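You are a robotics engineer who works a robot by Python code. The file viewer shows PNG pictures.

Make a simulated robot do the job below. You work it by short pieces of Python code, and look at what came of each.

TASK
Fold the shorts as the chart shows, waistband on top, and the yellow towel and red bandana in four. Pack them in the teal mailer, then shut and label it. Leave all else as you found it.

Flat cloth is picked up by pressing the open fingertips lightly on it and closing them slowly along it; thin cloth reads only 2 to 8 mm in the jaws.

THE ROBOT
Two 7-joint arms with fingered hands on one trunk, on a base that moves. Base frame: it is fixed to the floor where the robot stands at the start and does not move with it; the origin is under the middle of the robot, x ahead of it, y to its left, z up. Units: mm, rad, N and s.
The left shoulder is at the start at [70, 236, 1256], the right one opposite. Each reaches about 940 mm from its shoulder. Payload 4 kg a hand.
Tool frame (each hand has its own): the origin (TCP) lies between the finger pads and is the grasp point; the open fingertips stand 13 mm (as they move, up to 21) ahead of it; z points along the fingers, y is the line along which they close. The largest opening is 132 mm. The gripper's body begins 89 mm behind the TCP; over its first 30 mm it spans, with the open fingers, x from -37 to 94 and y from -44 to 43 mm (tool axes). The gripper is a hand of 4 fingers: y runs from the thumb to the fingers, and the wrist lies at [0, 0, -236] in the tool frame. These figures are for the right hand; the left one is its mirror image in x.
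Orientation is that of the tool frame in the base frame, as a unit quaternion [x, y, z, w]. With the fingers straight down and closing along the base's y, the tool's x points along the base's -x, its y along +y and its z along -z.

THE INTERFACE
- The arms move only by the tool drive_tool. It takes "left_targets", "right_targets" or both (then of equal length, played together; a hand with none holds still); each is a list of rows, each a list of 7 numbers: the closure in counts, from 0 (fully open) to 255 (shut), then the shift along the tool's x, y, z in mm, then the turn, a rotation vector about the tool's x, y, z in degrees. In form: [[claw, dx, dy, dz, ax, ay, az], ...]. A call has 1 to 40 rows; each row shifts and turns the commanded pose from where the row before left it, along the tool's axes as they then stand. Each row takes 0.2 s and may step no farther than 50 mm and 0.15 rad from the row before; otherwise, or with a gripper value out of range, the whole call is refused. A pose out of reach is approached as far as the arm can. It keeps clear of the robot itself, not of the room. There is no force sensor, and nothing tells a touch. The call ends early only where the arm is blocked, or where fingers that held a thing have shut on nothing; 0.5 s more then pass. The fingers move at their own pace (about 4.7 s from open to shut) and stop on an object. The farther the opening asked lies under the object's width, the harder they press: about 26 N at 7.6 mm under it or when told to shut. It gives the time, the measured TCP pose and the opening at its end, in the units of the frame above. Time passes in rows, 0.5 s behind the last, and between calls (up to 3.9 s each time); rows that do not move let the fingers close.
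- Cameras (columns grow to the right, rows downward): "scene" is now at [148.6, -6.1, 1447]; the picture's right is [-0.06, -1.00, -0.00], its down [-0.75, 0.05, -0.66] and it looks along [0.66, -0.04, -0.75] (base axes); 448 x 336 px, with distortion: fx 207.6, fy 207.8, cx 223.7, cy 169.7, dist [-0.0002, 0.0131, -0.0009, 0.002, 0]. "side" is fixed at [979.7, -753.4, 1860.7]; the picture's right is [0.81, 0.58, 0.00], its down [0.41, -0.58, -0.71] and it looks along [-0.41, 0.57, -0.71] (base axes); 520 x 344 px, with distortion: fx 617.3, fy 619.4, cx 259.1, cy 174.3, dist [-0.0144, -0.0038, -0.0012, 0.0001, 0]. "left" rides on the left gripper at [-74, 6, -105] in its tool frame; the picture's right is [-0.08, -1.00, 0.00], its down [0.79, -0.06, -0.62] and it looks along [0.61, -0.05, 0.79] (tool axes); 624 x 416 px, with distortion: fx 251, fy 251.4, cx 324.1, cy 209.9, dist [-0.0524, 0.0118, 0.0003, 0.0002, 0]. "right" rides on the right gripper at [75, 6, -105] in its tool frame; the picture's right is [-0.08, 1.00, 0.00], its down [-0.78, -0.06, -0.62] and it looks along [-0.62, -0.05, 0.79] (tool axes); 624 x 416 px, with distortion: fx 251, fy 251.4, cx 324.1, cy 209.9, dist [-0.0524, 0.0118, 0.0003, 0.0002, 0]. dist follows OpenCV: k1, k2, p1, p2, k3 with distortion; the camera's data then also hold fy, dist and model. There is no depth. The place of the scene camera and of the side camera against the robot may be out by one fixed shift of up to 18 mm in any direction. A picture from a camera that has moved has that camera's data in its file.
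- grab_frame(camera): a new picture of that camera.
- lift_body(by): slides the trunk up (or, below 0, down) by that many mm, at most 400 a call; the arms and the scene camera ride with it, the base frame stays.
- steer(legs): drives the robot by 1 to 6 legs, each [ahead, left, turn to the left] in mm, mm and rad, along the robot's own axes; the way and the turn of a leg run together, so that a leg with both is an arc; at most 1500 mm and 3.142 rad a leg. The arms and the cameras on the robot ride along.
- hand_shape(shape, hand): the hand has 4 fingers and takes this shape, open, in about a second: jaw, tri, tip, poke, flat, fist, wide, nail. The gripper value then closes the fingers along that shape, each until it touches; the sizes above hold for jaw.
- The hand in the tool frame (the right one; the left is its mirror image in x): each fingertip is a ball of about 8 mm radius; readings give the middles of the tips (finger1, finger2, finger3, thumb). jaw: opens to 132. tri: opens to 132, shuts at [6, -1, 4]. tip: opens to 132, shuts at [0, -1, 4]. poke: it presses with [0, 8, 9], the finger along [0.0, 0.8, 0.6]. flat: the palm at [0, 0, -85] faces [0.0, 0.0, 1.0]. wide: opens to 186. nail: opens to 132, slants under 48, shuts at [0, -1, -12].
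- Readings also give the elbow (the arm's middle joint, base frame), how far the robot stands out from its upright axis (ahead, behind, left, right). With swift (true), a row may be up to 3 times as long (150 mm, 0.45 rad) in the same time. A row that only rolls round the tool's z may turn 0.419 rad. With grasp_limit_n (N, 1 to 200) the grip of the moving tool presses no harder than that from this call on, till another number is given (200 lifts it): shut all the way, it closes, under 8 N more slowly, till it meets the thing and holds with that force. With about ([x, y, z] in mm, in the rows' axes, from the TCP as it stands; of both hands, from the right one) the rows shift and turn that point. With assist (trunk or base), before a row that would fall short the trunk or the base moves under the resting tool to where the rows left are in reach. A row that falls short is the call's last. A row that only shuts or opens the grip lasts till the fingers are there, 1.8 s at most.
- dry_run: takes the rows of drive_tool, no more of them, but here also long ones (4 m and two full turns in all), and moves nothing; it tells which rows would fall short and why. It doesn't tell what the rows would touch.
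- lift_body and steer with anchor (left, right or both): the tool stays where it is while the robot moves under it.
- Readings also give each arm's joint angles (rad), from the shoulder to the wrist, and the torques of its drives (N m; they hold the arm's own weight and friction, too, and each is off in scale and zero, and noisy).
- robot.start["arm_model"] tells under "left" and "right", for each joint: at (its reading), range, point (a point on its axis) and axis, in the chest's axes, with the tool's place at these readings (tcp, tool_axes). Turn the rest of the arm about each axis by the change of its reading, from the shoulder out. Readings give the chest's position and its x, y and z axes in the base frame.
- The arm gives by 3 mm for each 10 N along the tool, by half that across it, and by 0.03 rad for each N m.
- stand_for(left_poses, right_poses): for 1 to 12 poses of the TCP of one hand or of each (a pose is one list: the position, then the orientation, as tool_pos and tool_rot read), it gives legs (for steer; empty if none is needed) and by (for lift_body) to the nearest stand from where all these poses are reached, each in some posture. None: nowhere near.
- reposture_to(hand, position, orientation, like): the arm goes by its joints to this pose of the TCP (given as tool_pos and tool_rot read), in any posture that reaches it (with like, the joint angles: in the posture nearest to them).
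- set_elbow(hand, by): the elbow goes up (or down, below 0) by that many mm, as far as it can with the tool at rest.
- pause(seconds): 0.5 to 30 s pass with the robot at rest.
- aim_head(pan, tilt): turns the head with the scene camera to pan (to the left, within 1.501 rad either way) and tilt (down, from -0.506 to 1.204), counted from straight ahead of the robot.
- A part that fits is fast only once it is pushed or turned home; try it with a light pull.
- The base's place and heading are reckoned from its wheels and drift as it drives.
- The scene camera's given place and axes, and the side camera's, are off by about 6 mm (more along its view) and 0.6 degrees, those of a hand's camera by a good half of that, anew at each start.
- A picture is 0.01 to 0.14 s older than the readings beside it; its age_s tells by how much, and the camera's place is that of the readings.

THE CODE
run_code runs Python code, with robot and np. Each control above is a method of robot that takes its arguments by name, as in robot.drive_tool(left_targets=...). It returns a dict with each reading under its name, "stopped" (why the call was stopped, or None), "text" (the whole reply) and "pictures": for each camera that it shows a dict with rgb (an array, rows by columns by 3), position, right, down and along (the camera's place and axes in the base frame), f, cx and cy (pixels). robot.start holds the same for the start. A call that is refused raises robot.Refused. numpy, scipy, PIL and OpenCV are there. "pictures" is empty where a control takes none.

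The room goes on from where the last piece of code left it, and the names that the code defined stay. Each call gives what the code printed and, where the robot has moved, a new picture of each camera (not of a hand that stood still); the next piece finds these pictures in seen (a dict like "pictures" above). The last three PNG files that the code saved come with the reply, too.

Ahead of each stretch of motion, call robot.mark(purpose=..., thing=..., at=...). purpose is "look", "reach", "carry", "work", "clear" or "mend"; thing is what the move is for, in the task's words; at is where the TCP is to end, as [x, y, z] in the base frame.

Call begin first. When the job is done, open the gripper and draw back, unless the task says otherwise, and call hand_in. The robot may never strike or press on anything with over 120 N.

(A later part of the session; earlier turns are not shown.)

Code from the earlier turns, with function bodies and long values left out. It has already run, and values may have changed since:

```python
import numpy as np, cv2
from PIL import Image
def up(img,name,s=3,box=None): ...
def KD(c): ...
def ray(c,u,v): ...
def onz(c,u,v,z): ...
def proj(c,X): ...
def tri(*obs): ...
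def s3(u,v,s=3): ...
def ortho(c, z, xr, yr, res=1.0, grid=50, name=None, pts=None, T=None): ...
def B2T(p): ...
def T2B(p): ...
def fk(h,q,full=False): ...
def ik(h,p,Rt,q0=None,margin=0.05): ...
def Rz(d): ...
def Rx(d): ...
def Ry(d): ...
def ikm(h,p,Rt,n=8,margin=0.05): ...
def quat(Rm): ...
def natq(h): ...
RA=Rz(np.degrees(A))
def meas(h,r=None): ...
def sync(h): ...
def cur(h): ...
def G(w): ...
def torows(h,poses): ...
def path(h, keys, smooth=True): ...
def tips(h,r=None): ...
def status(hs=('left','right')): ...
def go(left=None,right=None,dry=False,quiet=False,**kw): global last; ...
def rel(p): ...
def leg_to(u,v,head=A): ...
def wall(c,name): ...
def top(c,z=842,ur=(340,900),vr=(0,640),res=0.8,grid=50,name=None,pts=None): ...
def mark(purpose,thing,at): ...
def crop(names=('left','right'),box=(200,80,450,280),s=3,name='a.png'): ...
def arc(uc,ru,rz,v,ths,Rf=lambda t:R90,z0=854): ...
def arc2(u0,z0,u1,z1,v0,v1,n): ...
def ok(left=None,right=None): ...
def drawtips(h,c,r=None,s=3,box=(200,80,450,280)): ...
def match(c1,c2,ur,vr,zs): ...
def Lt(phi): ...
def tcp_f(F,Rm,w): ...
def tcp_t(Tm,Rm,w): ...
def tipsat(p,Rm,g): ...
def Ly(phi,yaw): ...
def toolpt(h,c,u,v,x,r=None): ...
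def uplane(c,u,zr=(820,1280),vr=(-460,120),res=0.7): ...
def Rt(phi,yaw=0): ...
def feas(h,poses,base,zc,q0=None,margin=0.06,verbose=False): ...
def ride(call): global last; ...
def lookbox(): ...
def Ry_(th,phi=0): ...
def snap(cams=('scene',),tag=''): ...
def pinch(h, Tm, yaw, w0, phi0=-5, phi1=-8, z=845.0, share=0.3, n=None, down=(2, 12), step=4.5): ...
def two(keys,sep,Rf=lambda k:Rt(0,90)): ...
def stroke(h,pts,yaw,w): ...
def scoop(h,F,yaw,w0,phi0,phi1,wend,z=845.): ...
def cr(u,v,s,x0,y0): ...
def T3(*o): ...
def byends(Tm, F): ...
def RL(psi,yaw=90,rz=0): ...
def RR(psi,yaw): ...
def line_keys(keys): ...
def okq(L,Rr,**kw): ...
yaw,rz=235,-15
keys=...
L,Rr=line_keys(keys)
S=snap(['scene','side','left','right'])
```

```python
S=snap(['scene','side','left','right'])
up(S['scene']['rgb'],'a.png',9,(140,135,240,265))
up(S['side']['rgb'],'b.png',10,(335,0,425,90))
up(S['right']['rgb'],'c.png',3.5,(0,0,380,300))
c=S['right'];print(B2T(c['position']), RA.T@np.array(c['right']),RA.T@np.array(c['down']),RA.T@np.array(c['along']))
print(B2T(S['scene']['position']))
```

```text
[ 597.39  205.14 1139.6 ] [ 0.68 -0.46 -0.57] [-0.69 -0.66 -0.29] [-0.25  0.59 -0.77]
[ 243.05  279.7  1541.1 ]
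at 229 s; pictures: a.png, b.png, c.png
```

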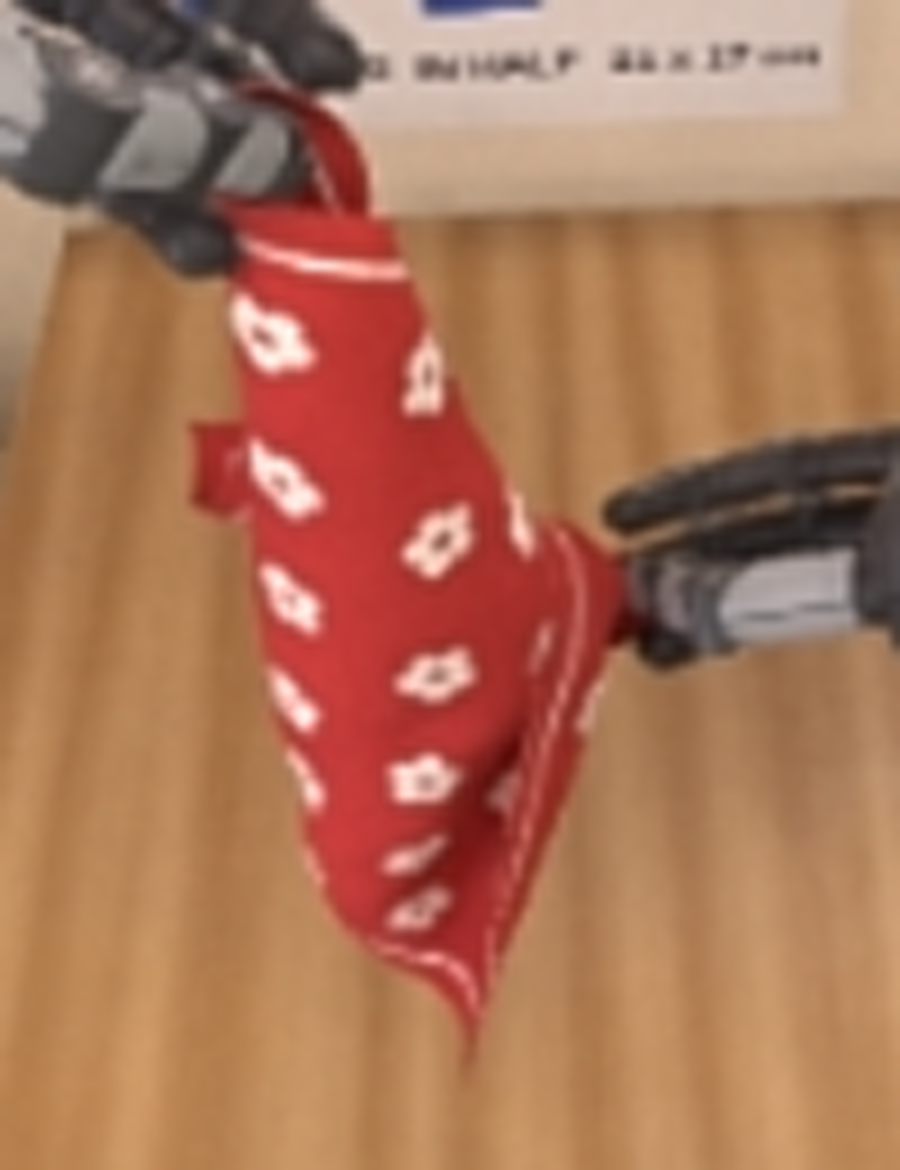

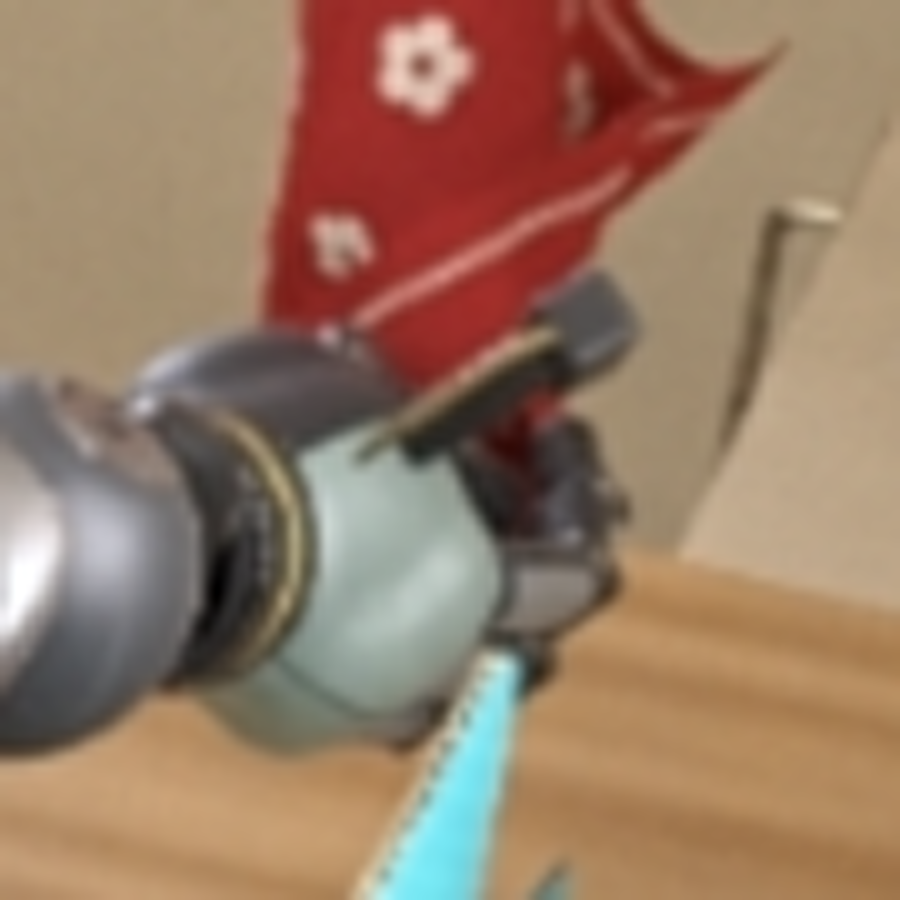

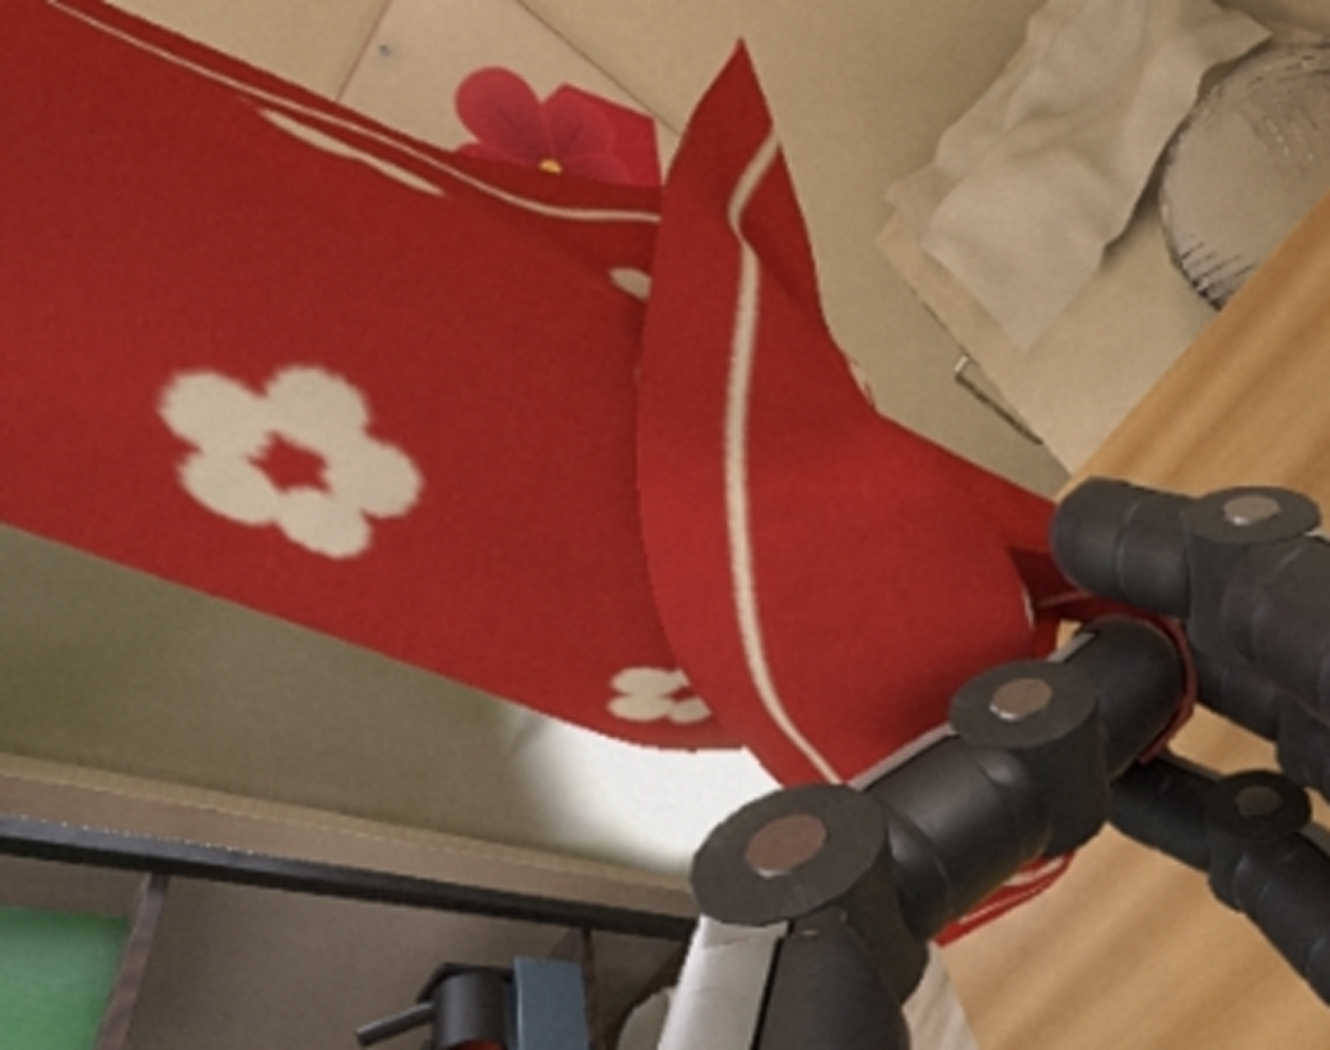

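```python
print(T3((S['side'],413.5,4.0),(S['right'],212,11.4)))
print(T3((S['scene'],161.7,182.6),(S['right'],212,11.4)))
print(T3((S['scene'],161.7,182.6),(S['side'],413.5,4.0)))
up(S['left']['rgb'],'a.png',5,(220,130,400,290))
up(S['right']['rgb'],'c.png',6,(200,110,380,290))
```

```text
(array([ 600.65,  447.16, 1091.71]), [2.0, 2.0])
(array([ 599.02,  425.64, 1097.01]), [0.5, 0.5])
(array([ 602.78,  427.81, 1098.3 ]), [3.7, 3.7])
at 229 s; pictures: a.png, c.png
```

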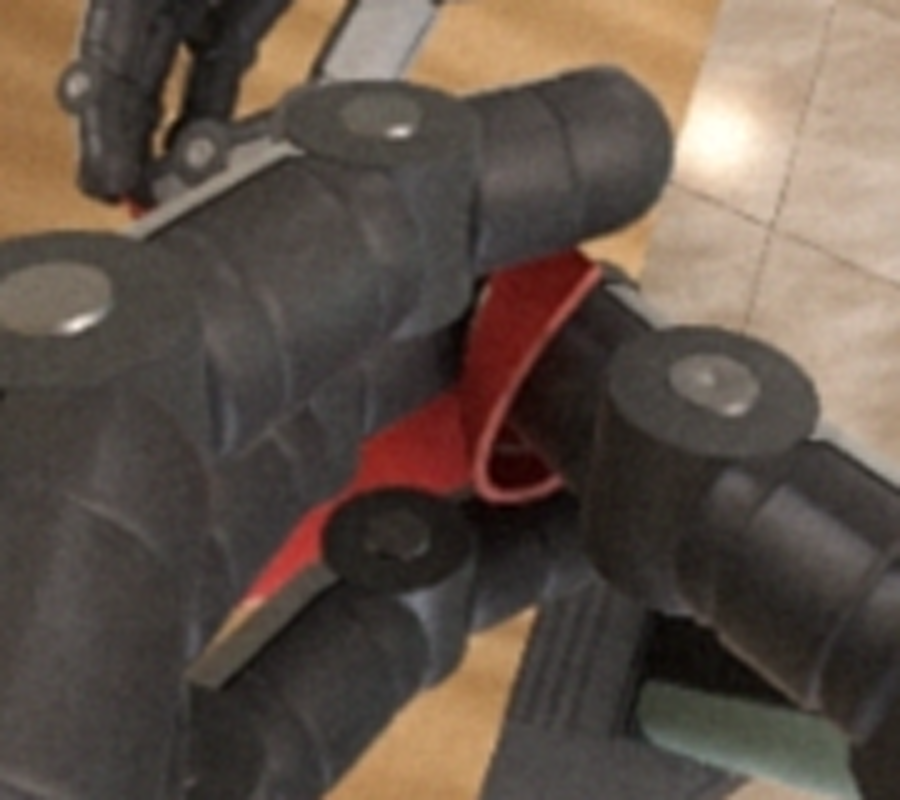

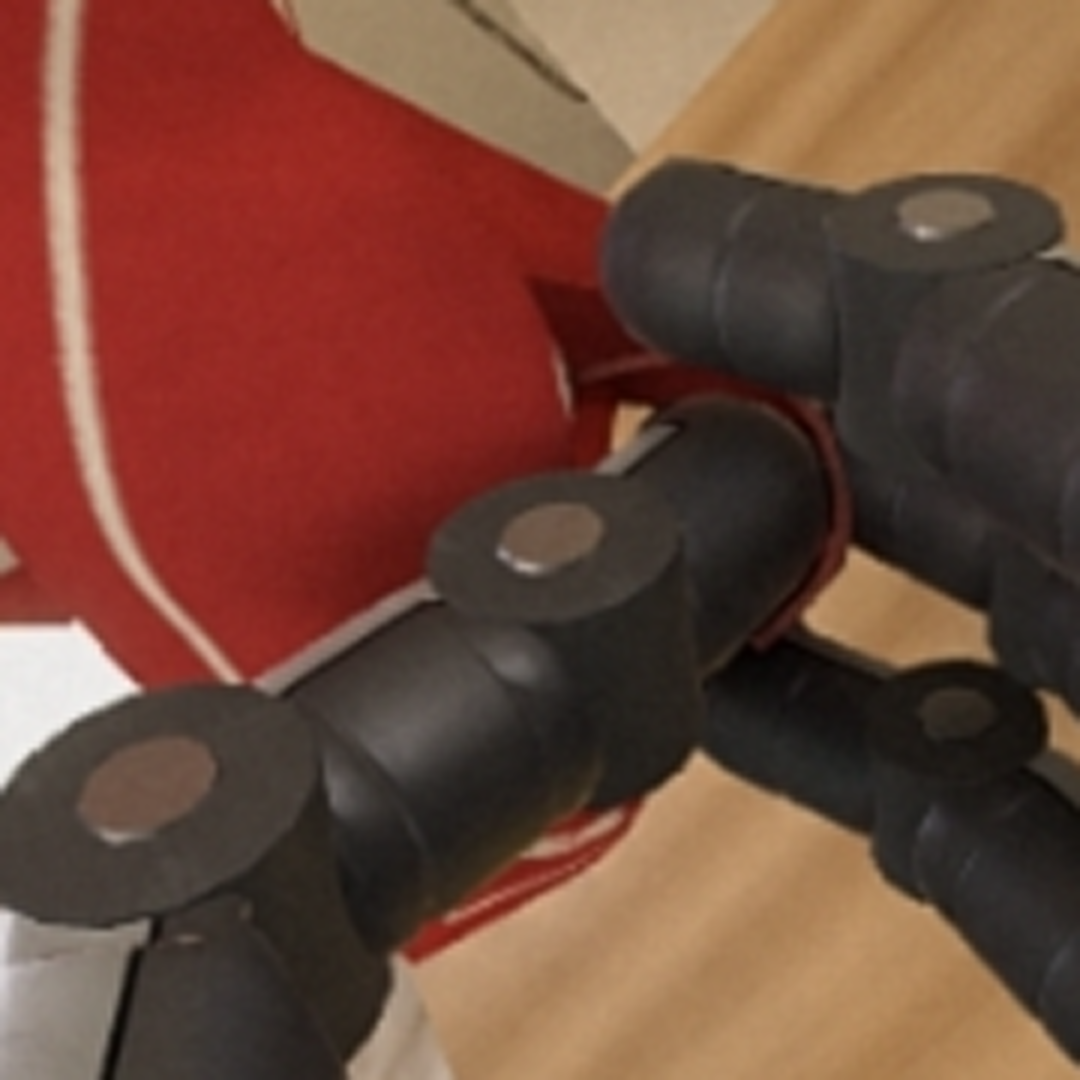

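```python
pL,RLc,_=cur('left');pR,RRc,_=cur('right')
Rr=path('right',[(2,pR,RRc,G(30)),(2,[552,235,1052],Rz(-15)@RR(65,222),G(45)),(3,[520,205,1050],Rz(-15)@RR(65,160),G(45)),(4,[495,195,1045],Rz(-15)@RR(65,90),G(45))])
L=path('left',[(3,pL,RLc,None),(4,[520,375,1288],RL(45,10),None),(4,[525,385,1285],RL(42,90),None)])
print(okq(L,Rr,swift=True))
```

```text
([(np.float64(3.7), np.float64(20.0)), (np.float64(31.0), np.float64(20.7))], ['every row is in reach'])
at 229 s; pictures: scene, side
```

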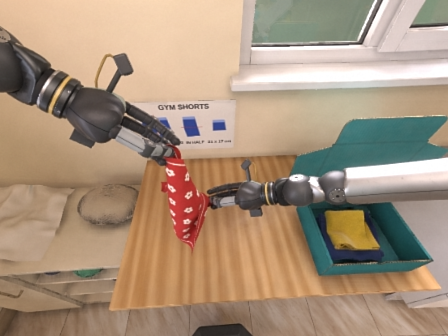

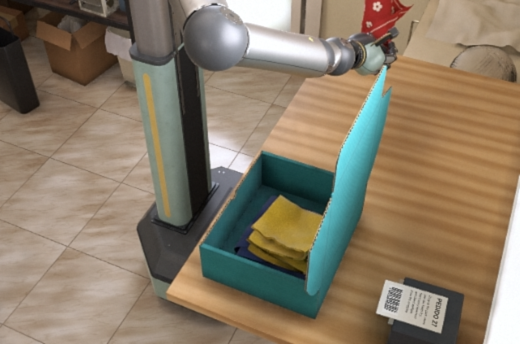

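```python
mark('mend','red bandana',Rr[-1][0])
go(left=L,right=Rr,swift=True)
robot.pause(seconds=1.0)
S=snap(['scene','side','left','right'])
up(S['scene']['rgb'],'a.png',7,(120,125,260,285))
up(S['right']['rgb'],'c.png',2)
```

```text
t 232.6 stopped None base [34.3, 297.5, 0.202] chest z 1351.6
left p [ 526.39  382.11 1285.7 ] err [ 1.39 -2.89  0.7 ] rot err deg [0.16 0.82 1.01] w 0.0 g 255.0
   tips [[-23.1, -1.2, 1.7], [0.3, 11.8, 9.7], [22.8, -3.1, 1.9], [-0.5, -1.2, 2.5]] q [2.241, 1.073, -1.813, 2.178, -0.862, 0.679, -0.042] elbow [ 320.76  811.45 1465.9 ]
right p [ 495.04  193.94 1045.8 ] err [ 0.04 -1.06  0.8 ] rot err deg [ 0.11  0.27 -0.27] w 44.6 g 168.0
   tips [[22.9, 31.2, 4.7], [0.2, 30.9, 5.3], [-23.6, 30.9, 5.9], [0.3, -32.6, 3.8]] q [1.447, 1.321, -2.11, 2.297, -0.084, 0.169, -0.59] elbow [ 272.37 -280.54 1321.9 ]
at 234 s; pictures: scene, right, left, side, a.png, c.png
```

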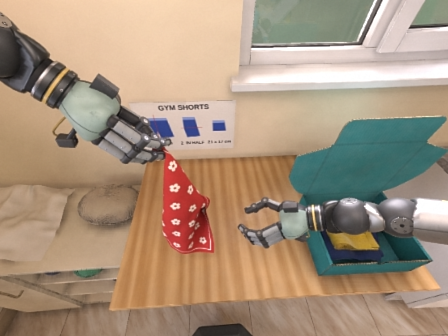

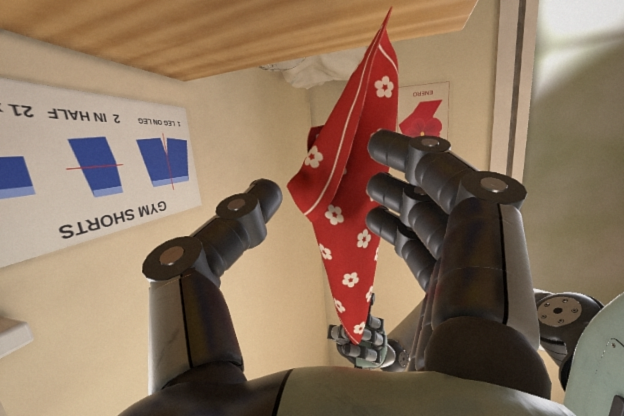

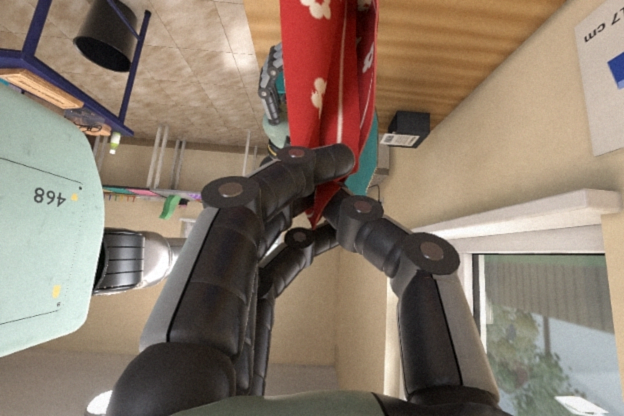

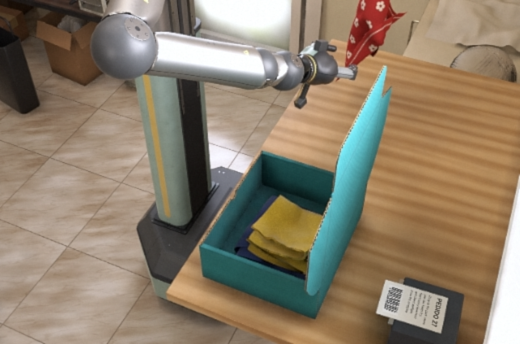

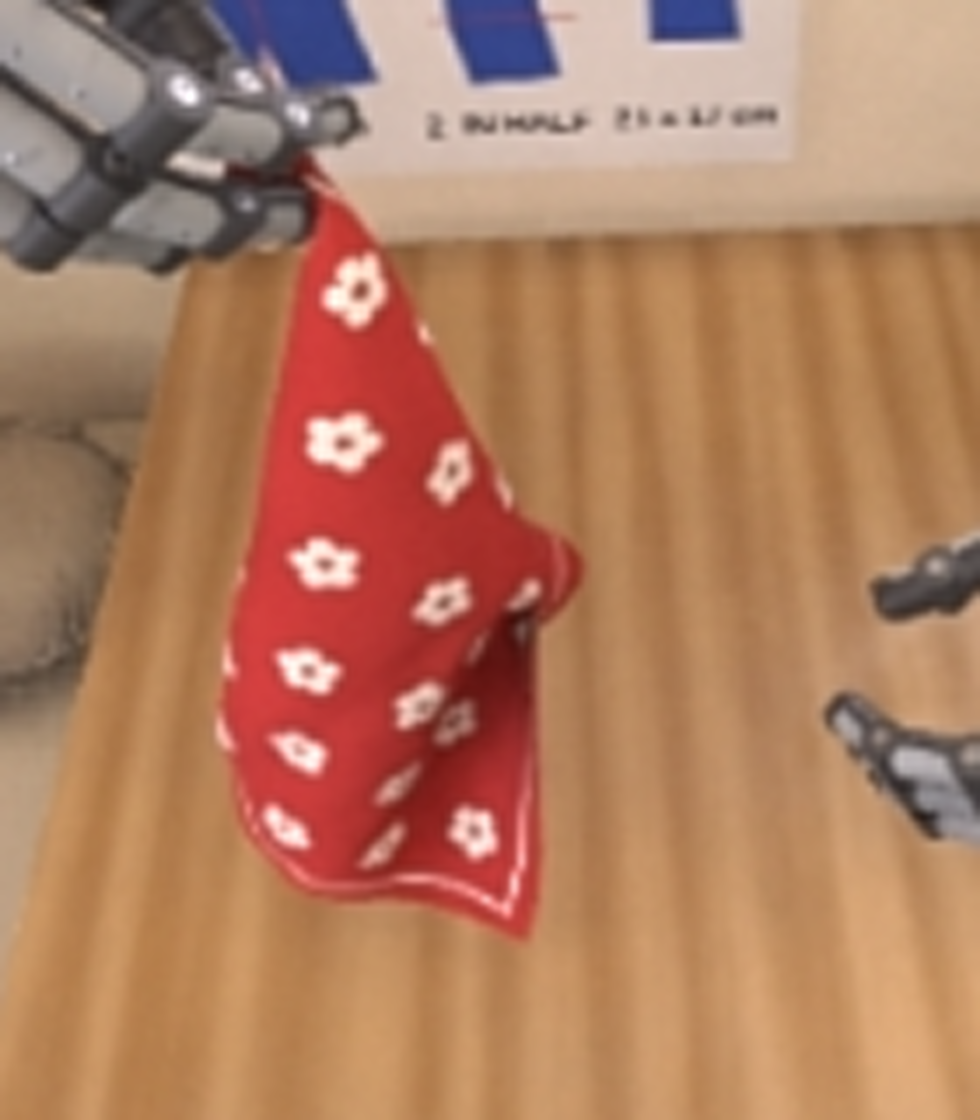

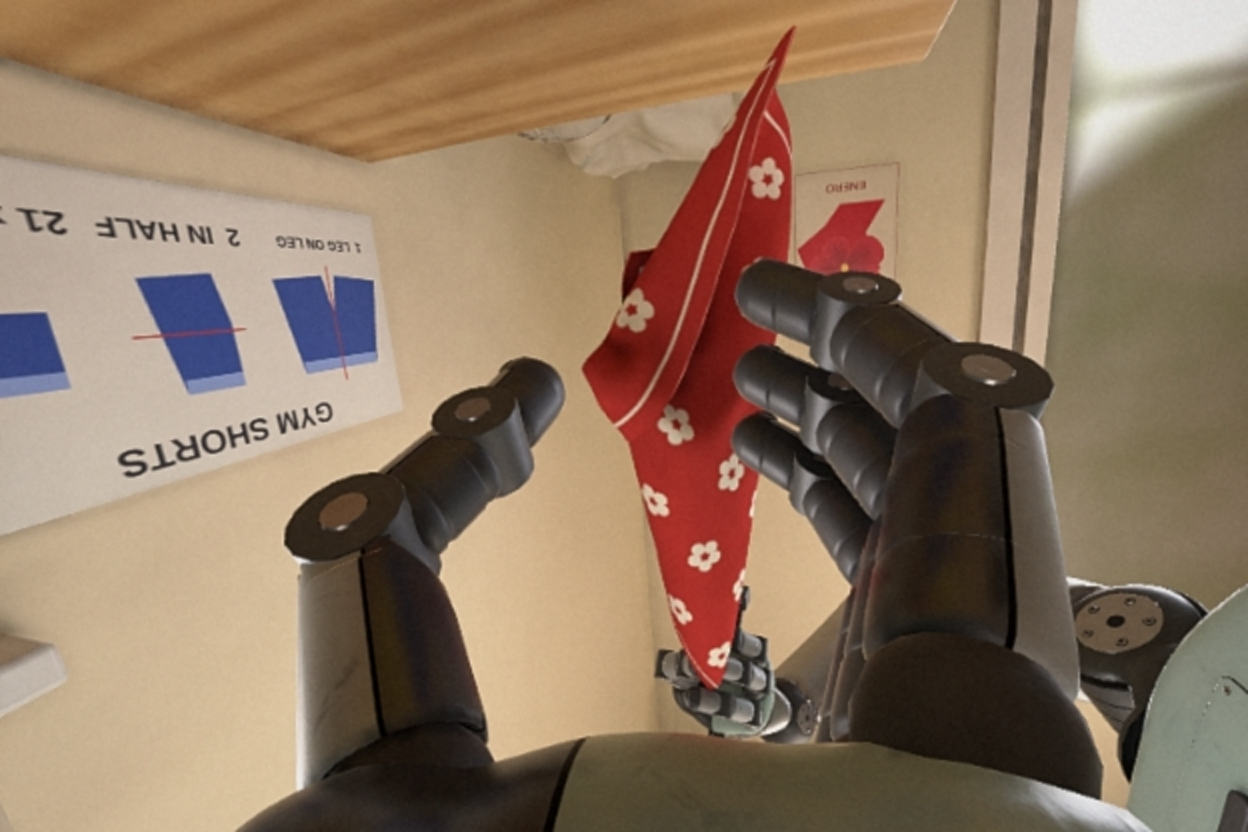

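```python
S=snap(['scene','side','left','right'])
a=cv2.resize(S['right']['rgb'][0:360,270:430][::-1,::-1],None,fx=4,fy=4,interpolation=cv2.INTER_CUBIC)
Image.fromarray(a).save('a.png')
up(S['side']['rgb'],'b.png',12,(335,0,425,80))
up(S['left']['rgb'],'c.png',5,(260,0,400,250))
```

```text
at 238 s; pictures: a.png, b.png, c.png
```

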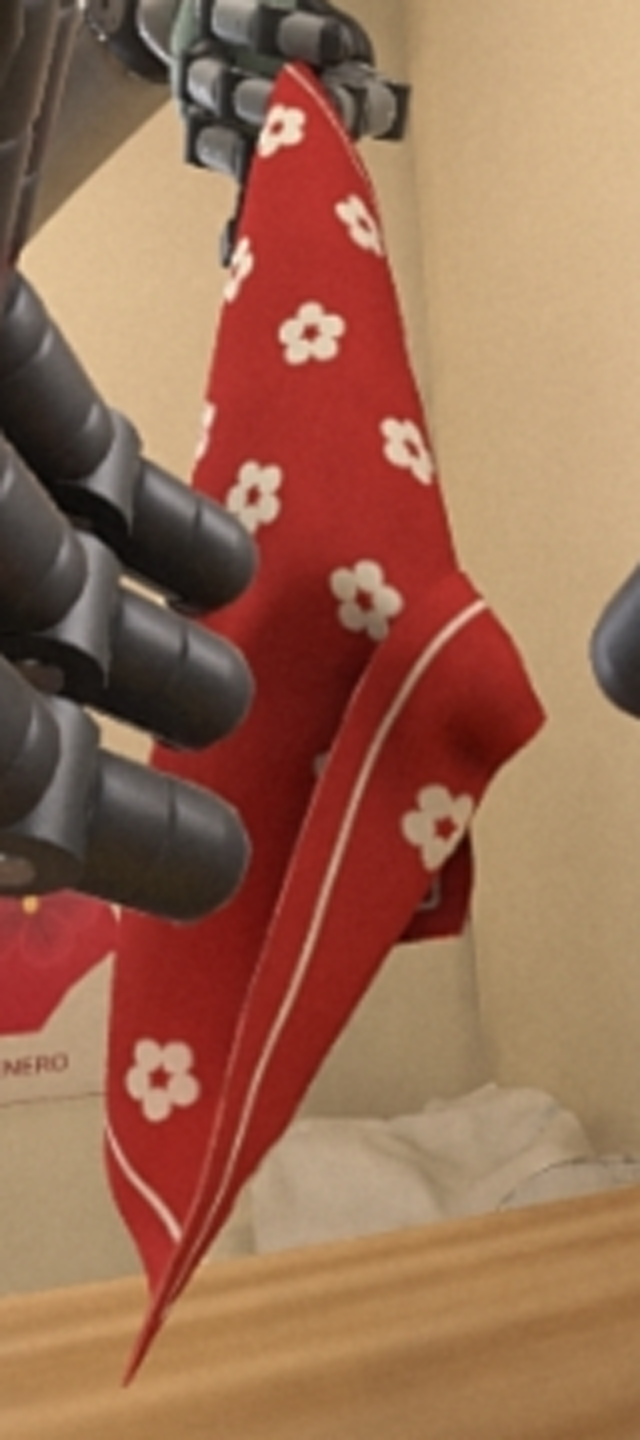

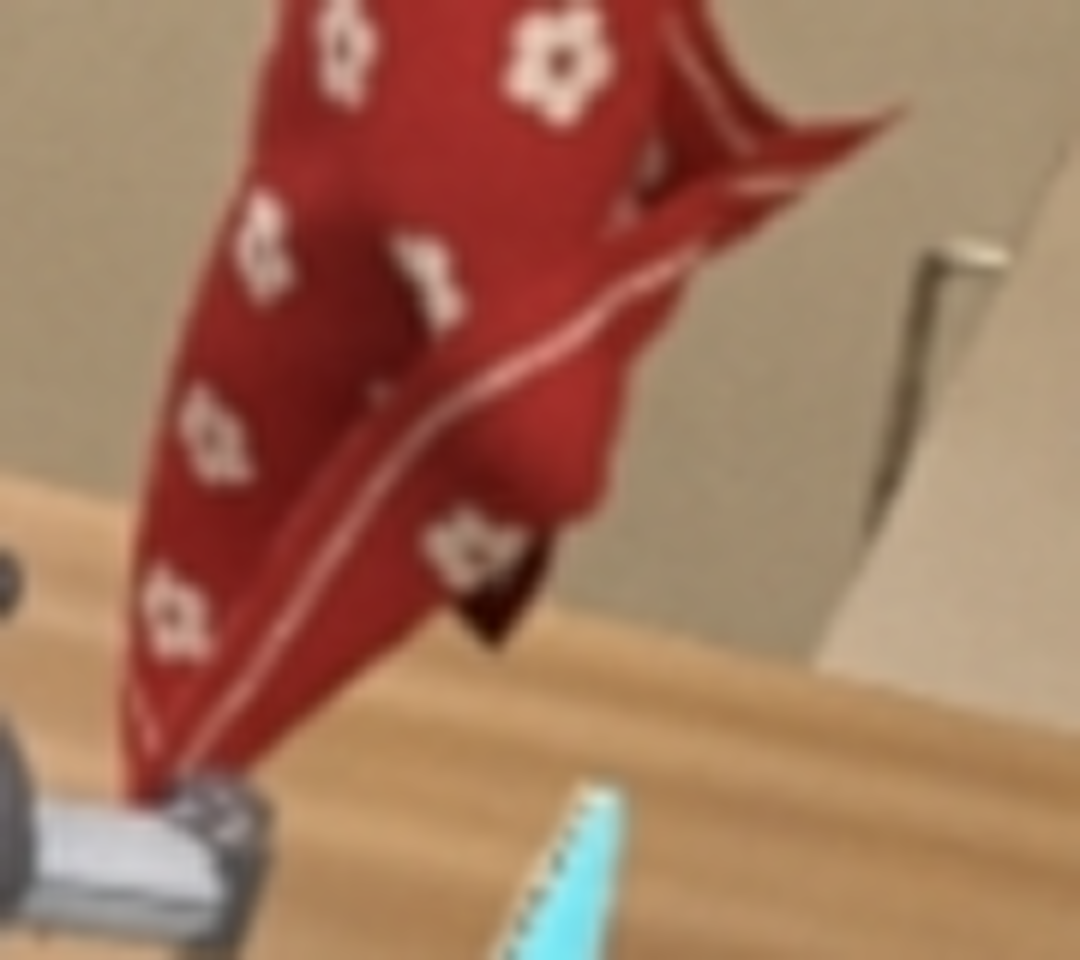

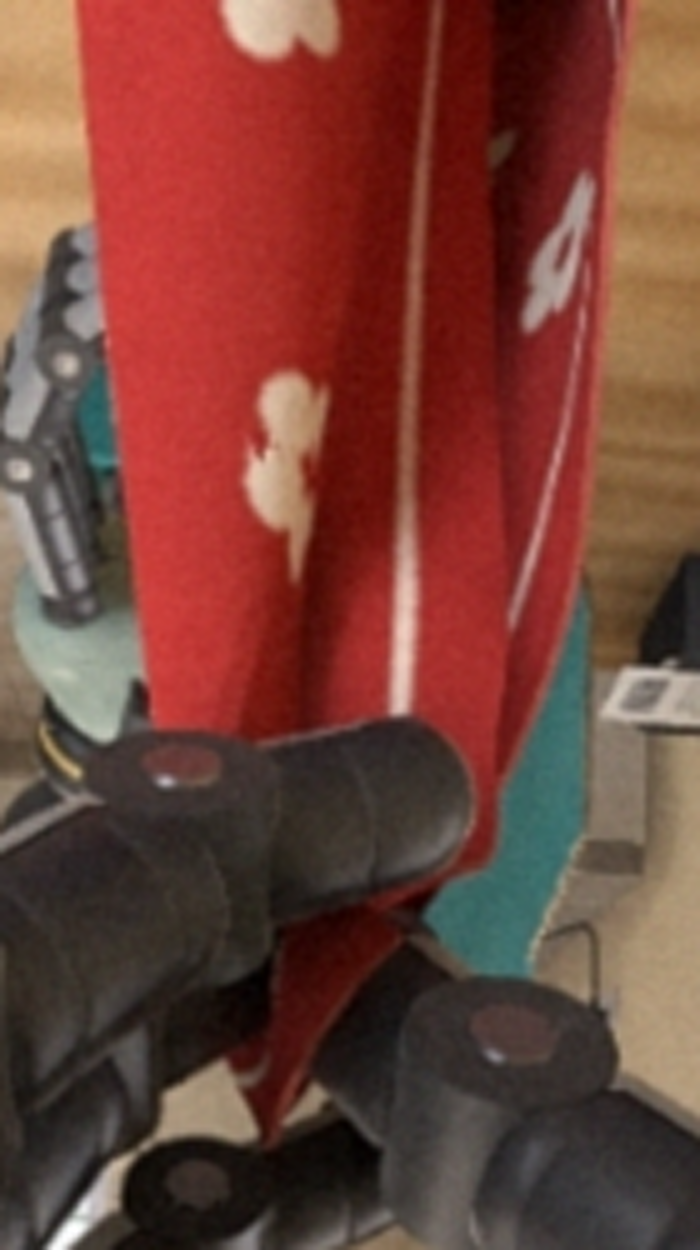

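```python
L=path('left',[(4,[535,395,1285],RL(38,20),None),(5,[545,405,1285],RL(38,-55),None)])
Rr=path('right',[(4,[492,190,1075],Rz(-10)@RR(65,55),G(36)),(5,[490,185,1110],Rz(-10)@RR(63,0),G(30))])
print(okq(L,Rr,swift=True))
mark('mend','red bandana',L[-1][0])
go(left=L,right=Rr,swift=True)
robot.pause(seconds=1.5)
S=snap(['scene','side','left','right'])
up(S['scene']['rgb'],'a.png',7,(120,125,260,285))
up(S['right']['rgb'],'c.png',2)
up(S['side']['rgb'],'b.png',10,(315,0,425,90))
```

```text
([(np.float64(3.8), np.float64(17.5)), (np.float64(7.8), np.float64(11.0))], ['every row is in reach'])
t 243.9 stopped None base [34.3, 297.6, 0.202] chest z 1351.3
left p [ 546.59  402.51 1285.3 ] err [ 1.59 -2.49  0.3 ] rot err deg [0.12 0.5  0.75] w 0.0 g 255.0
   tips [[-23.1, -1.2, 1.7], [0.3, 11.8, 9.7], [22.8, -3.1, 1.9], [-0.5, -1.2, 2.5]] q [2.428, 1.002, -2.053, 2.1, -0.822, 0.744, -2.632] elbow [ 313.72  797.8  1502.1 ]
right p [ 489.9   184.49 1110.4 ] err [-0.1  -0.51  0.4 ] rot err deg [-0.06  0.08 -0.15] w 31.9 g 197.0
   tips [[22.3, 23.5, 5.0], [-0.2, 23.1, 5.2], [-22.7, 22.9, 5.2], [-0.5, -25.5, 2.9]] q [1.609, 1.412, -1.981, 2.37, -0.332, 0.279, 1.108] elbow [ 247.1  -288.54 1343.  ]
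at 246 s; pictures: scene, right, left, side, a.png, c.png, b.png
```

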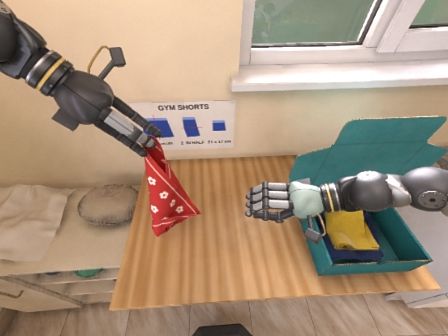

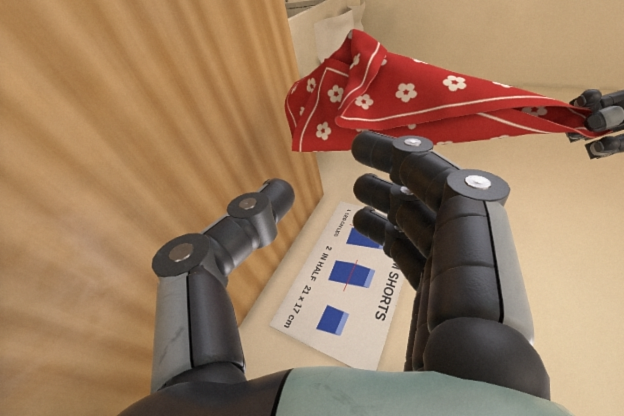

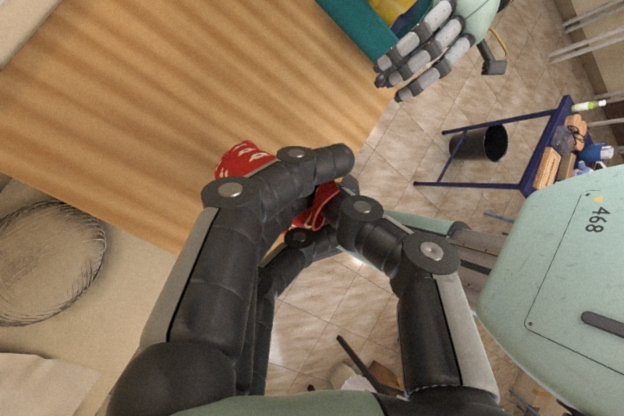

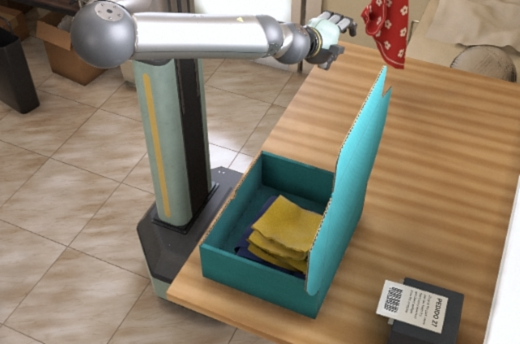

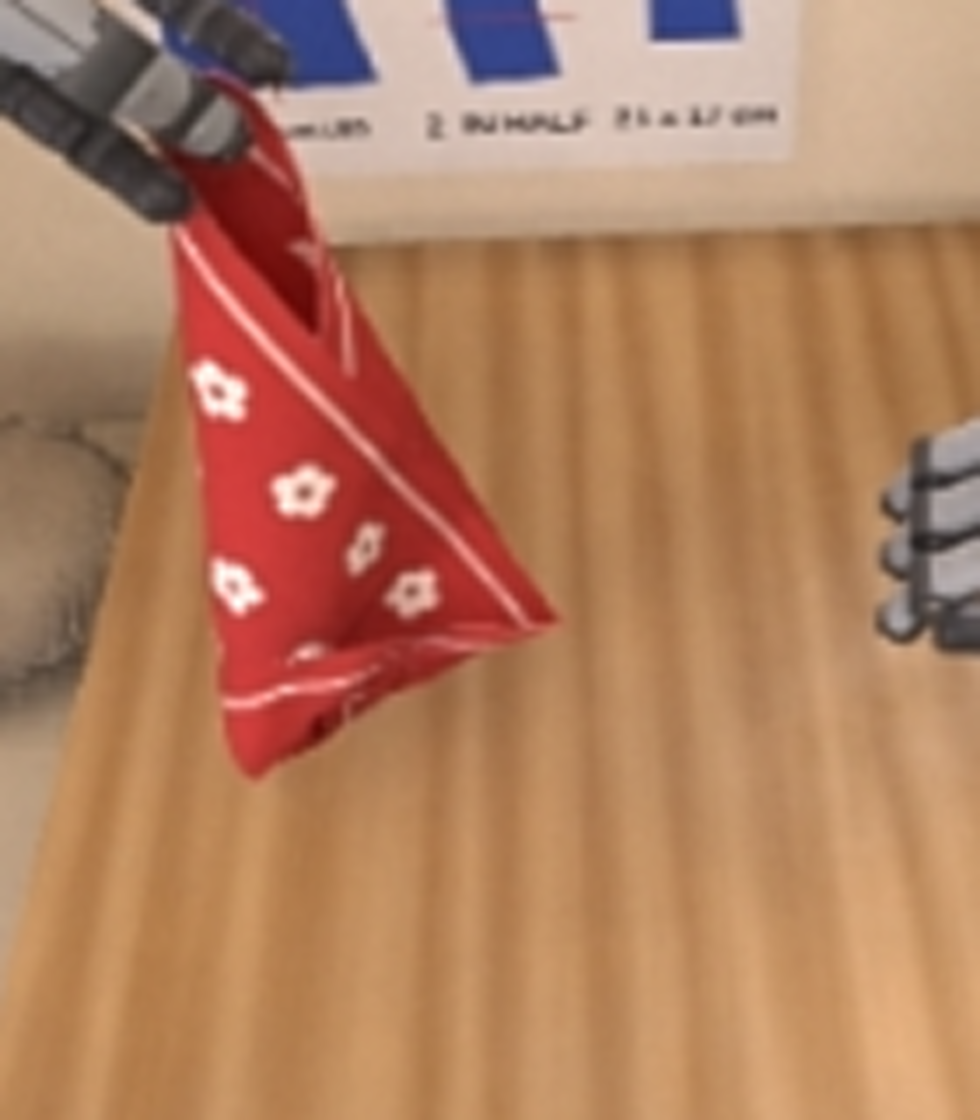

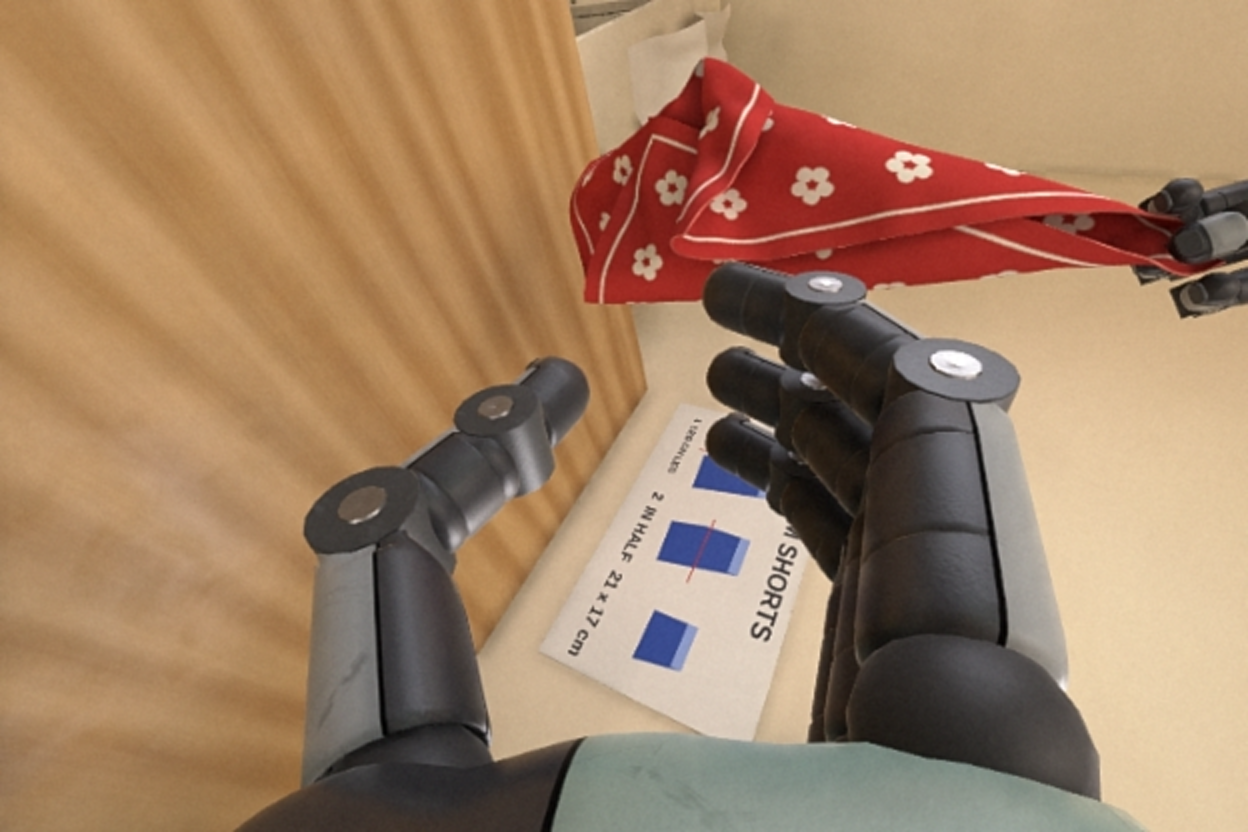

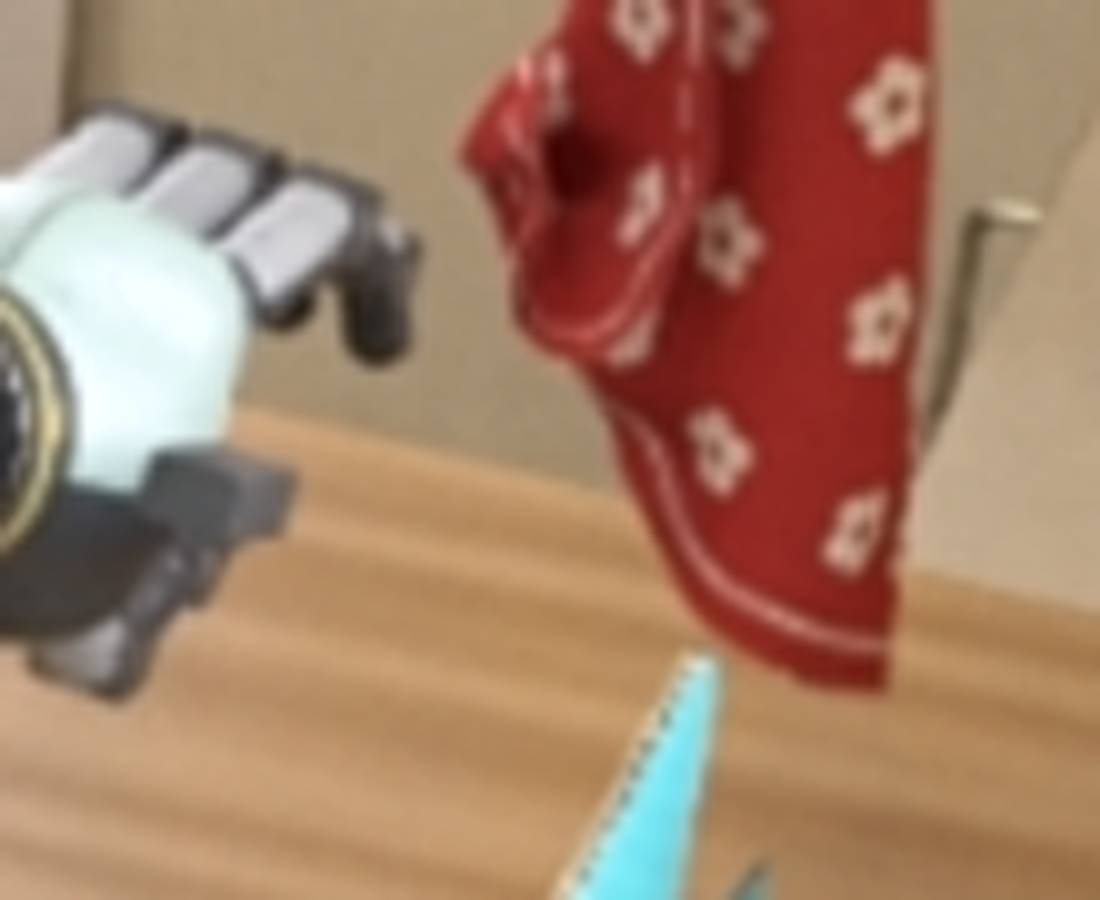

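```python
S0=S;S=snap(['scene','side','left','right'])
up(S['scene']['rgb'],'a.png',14,(145,180,215,245))
up(S['right']['rgb'],'c.png',8,(310,20,450,150))
up(S['side']['rgb'],'b.png',18,(355,0,405,50))
print(np.abs(S['right']['rgb'].astype(int)-S0['right']['rgb']).mean())
```

```text
8.398297532462196
at 250 s; pictures: a.png, c.png, b.png
```

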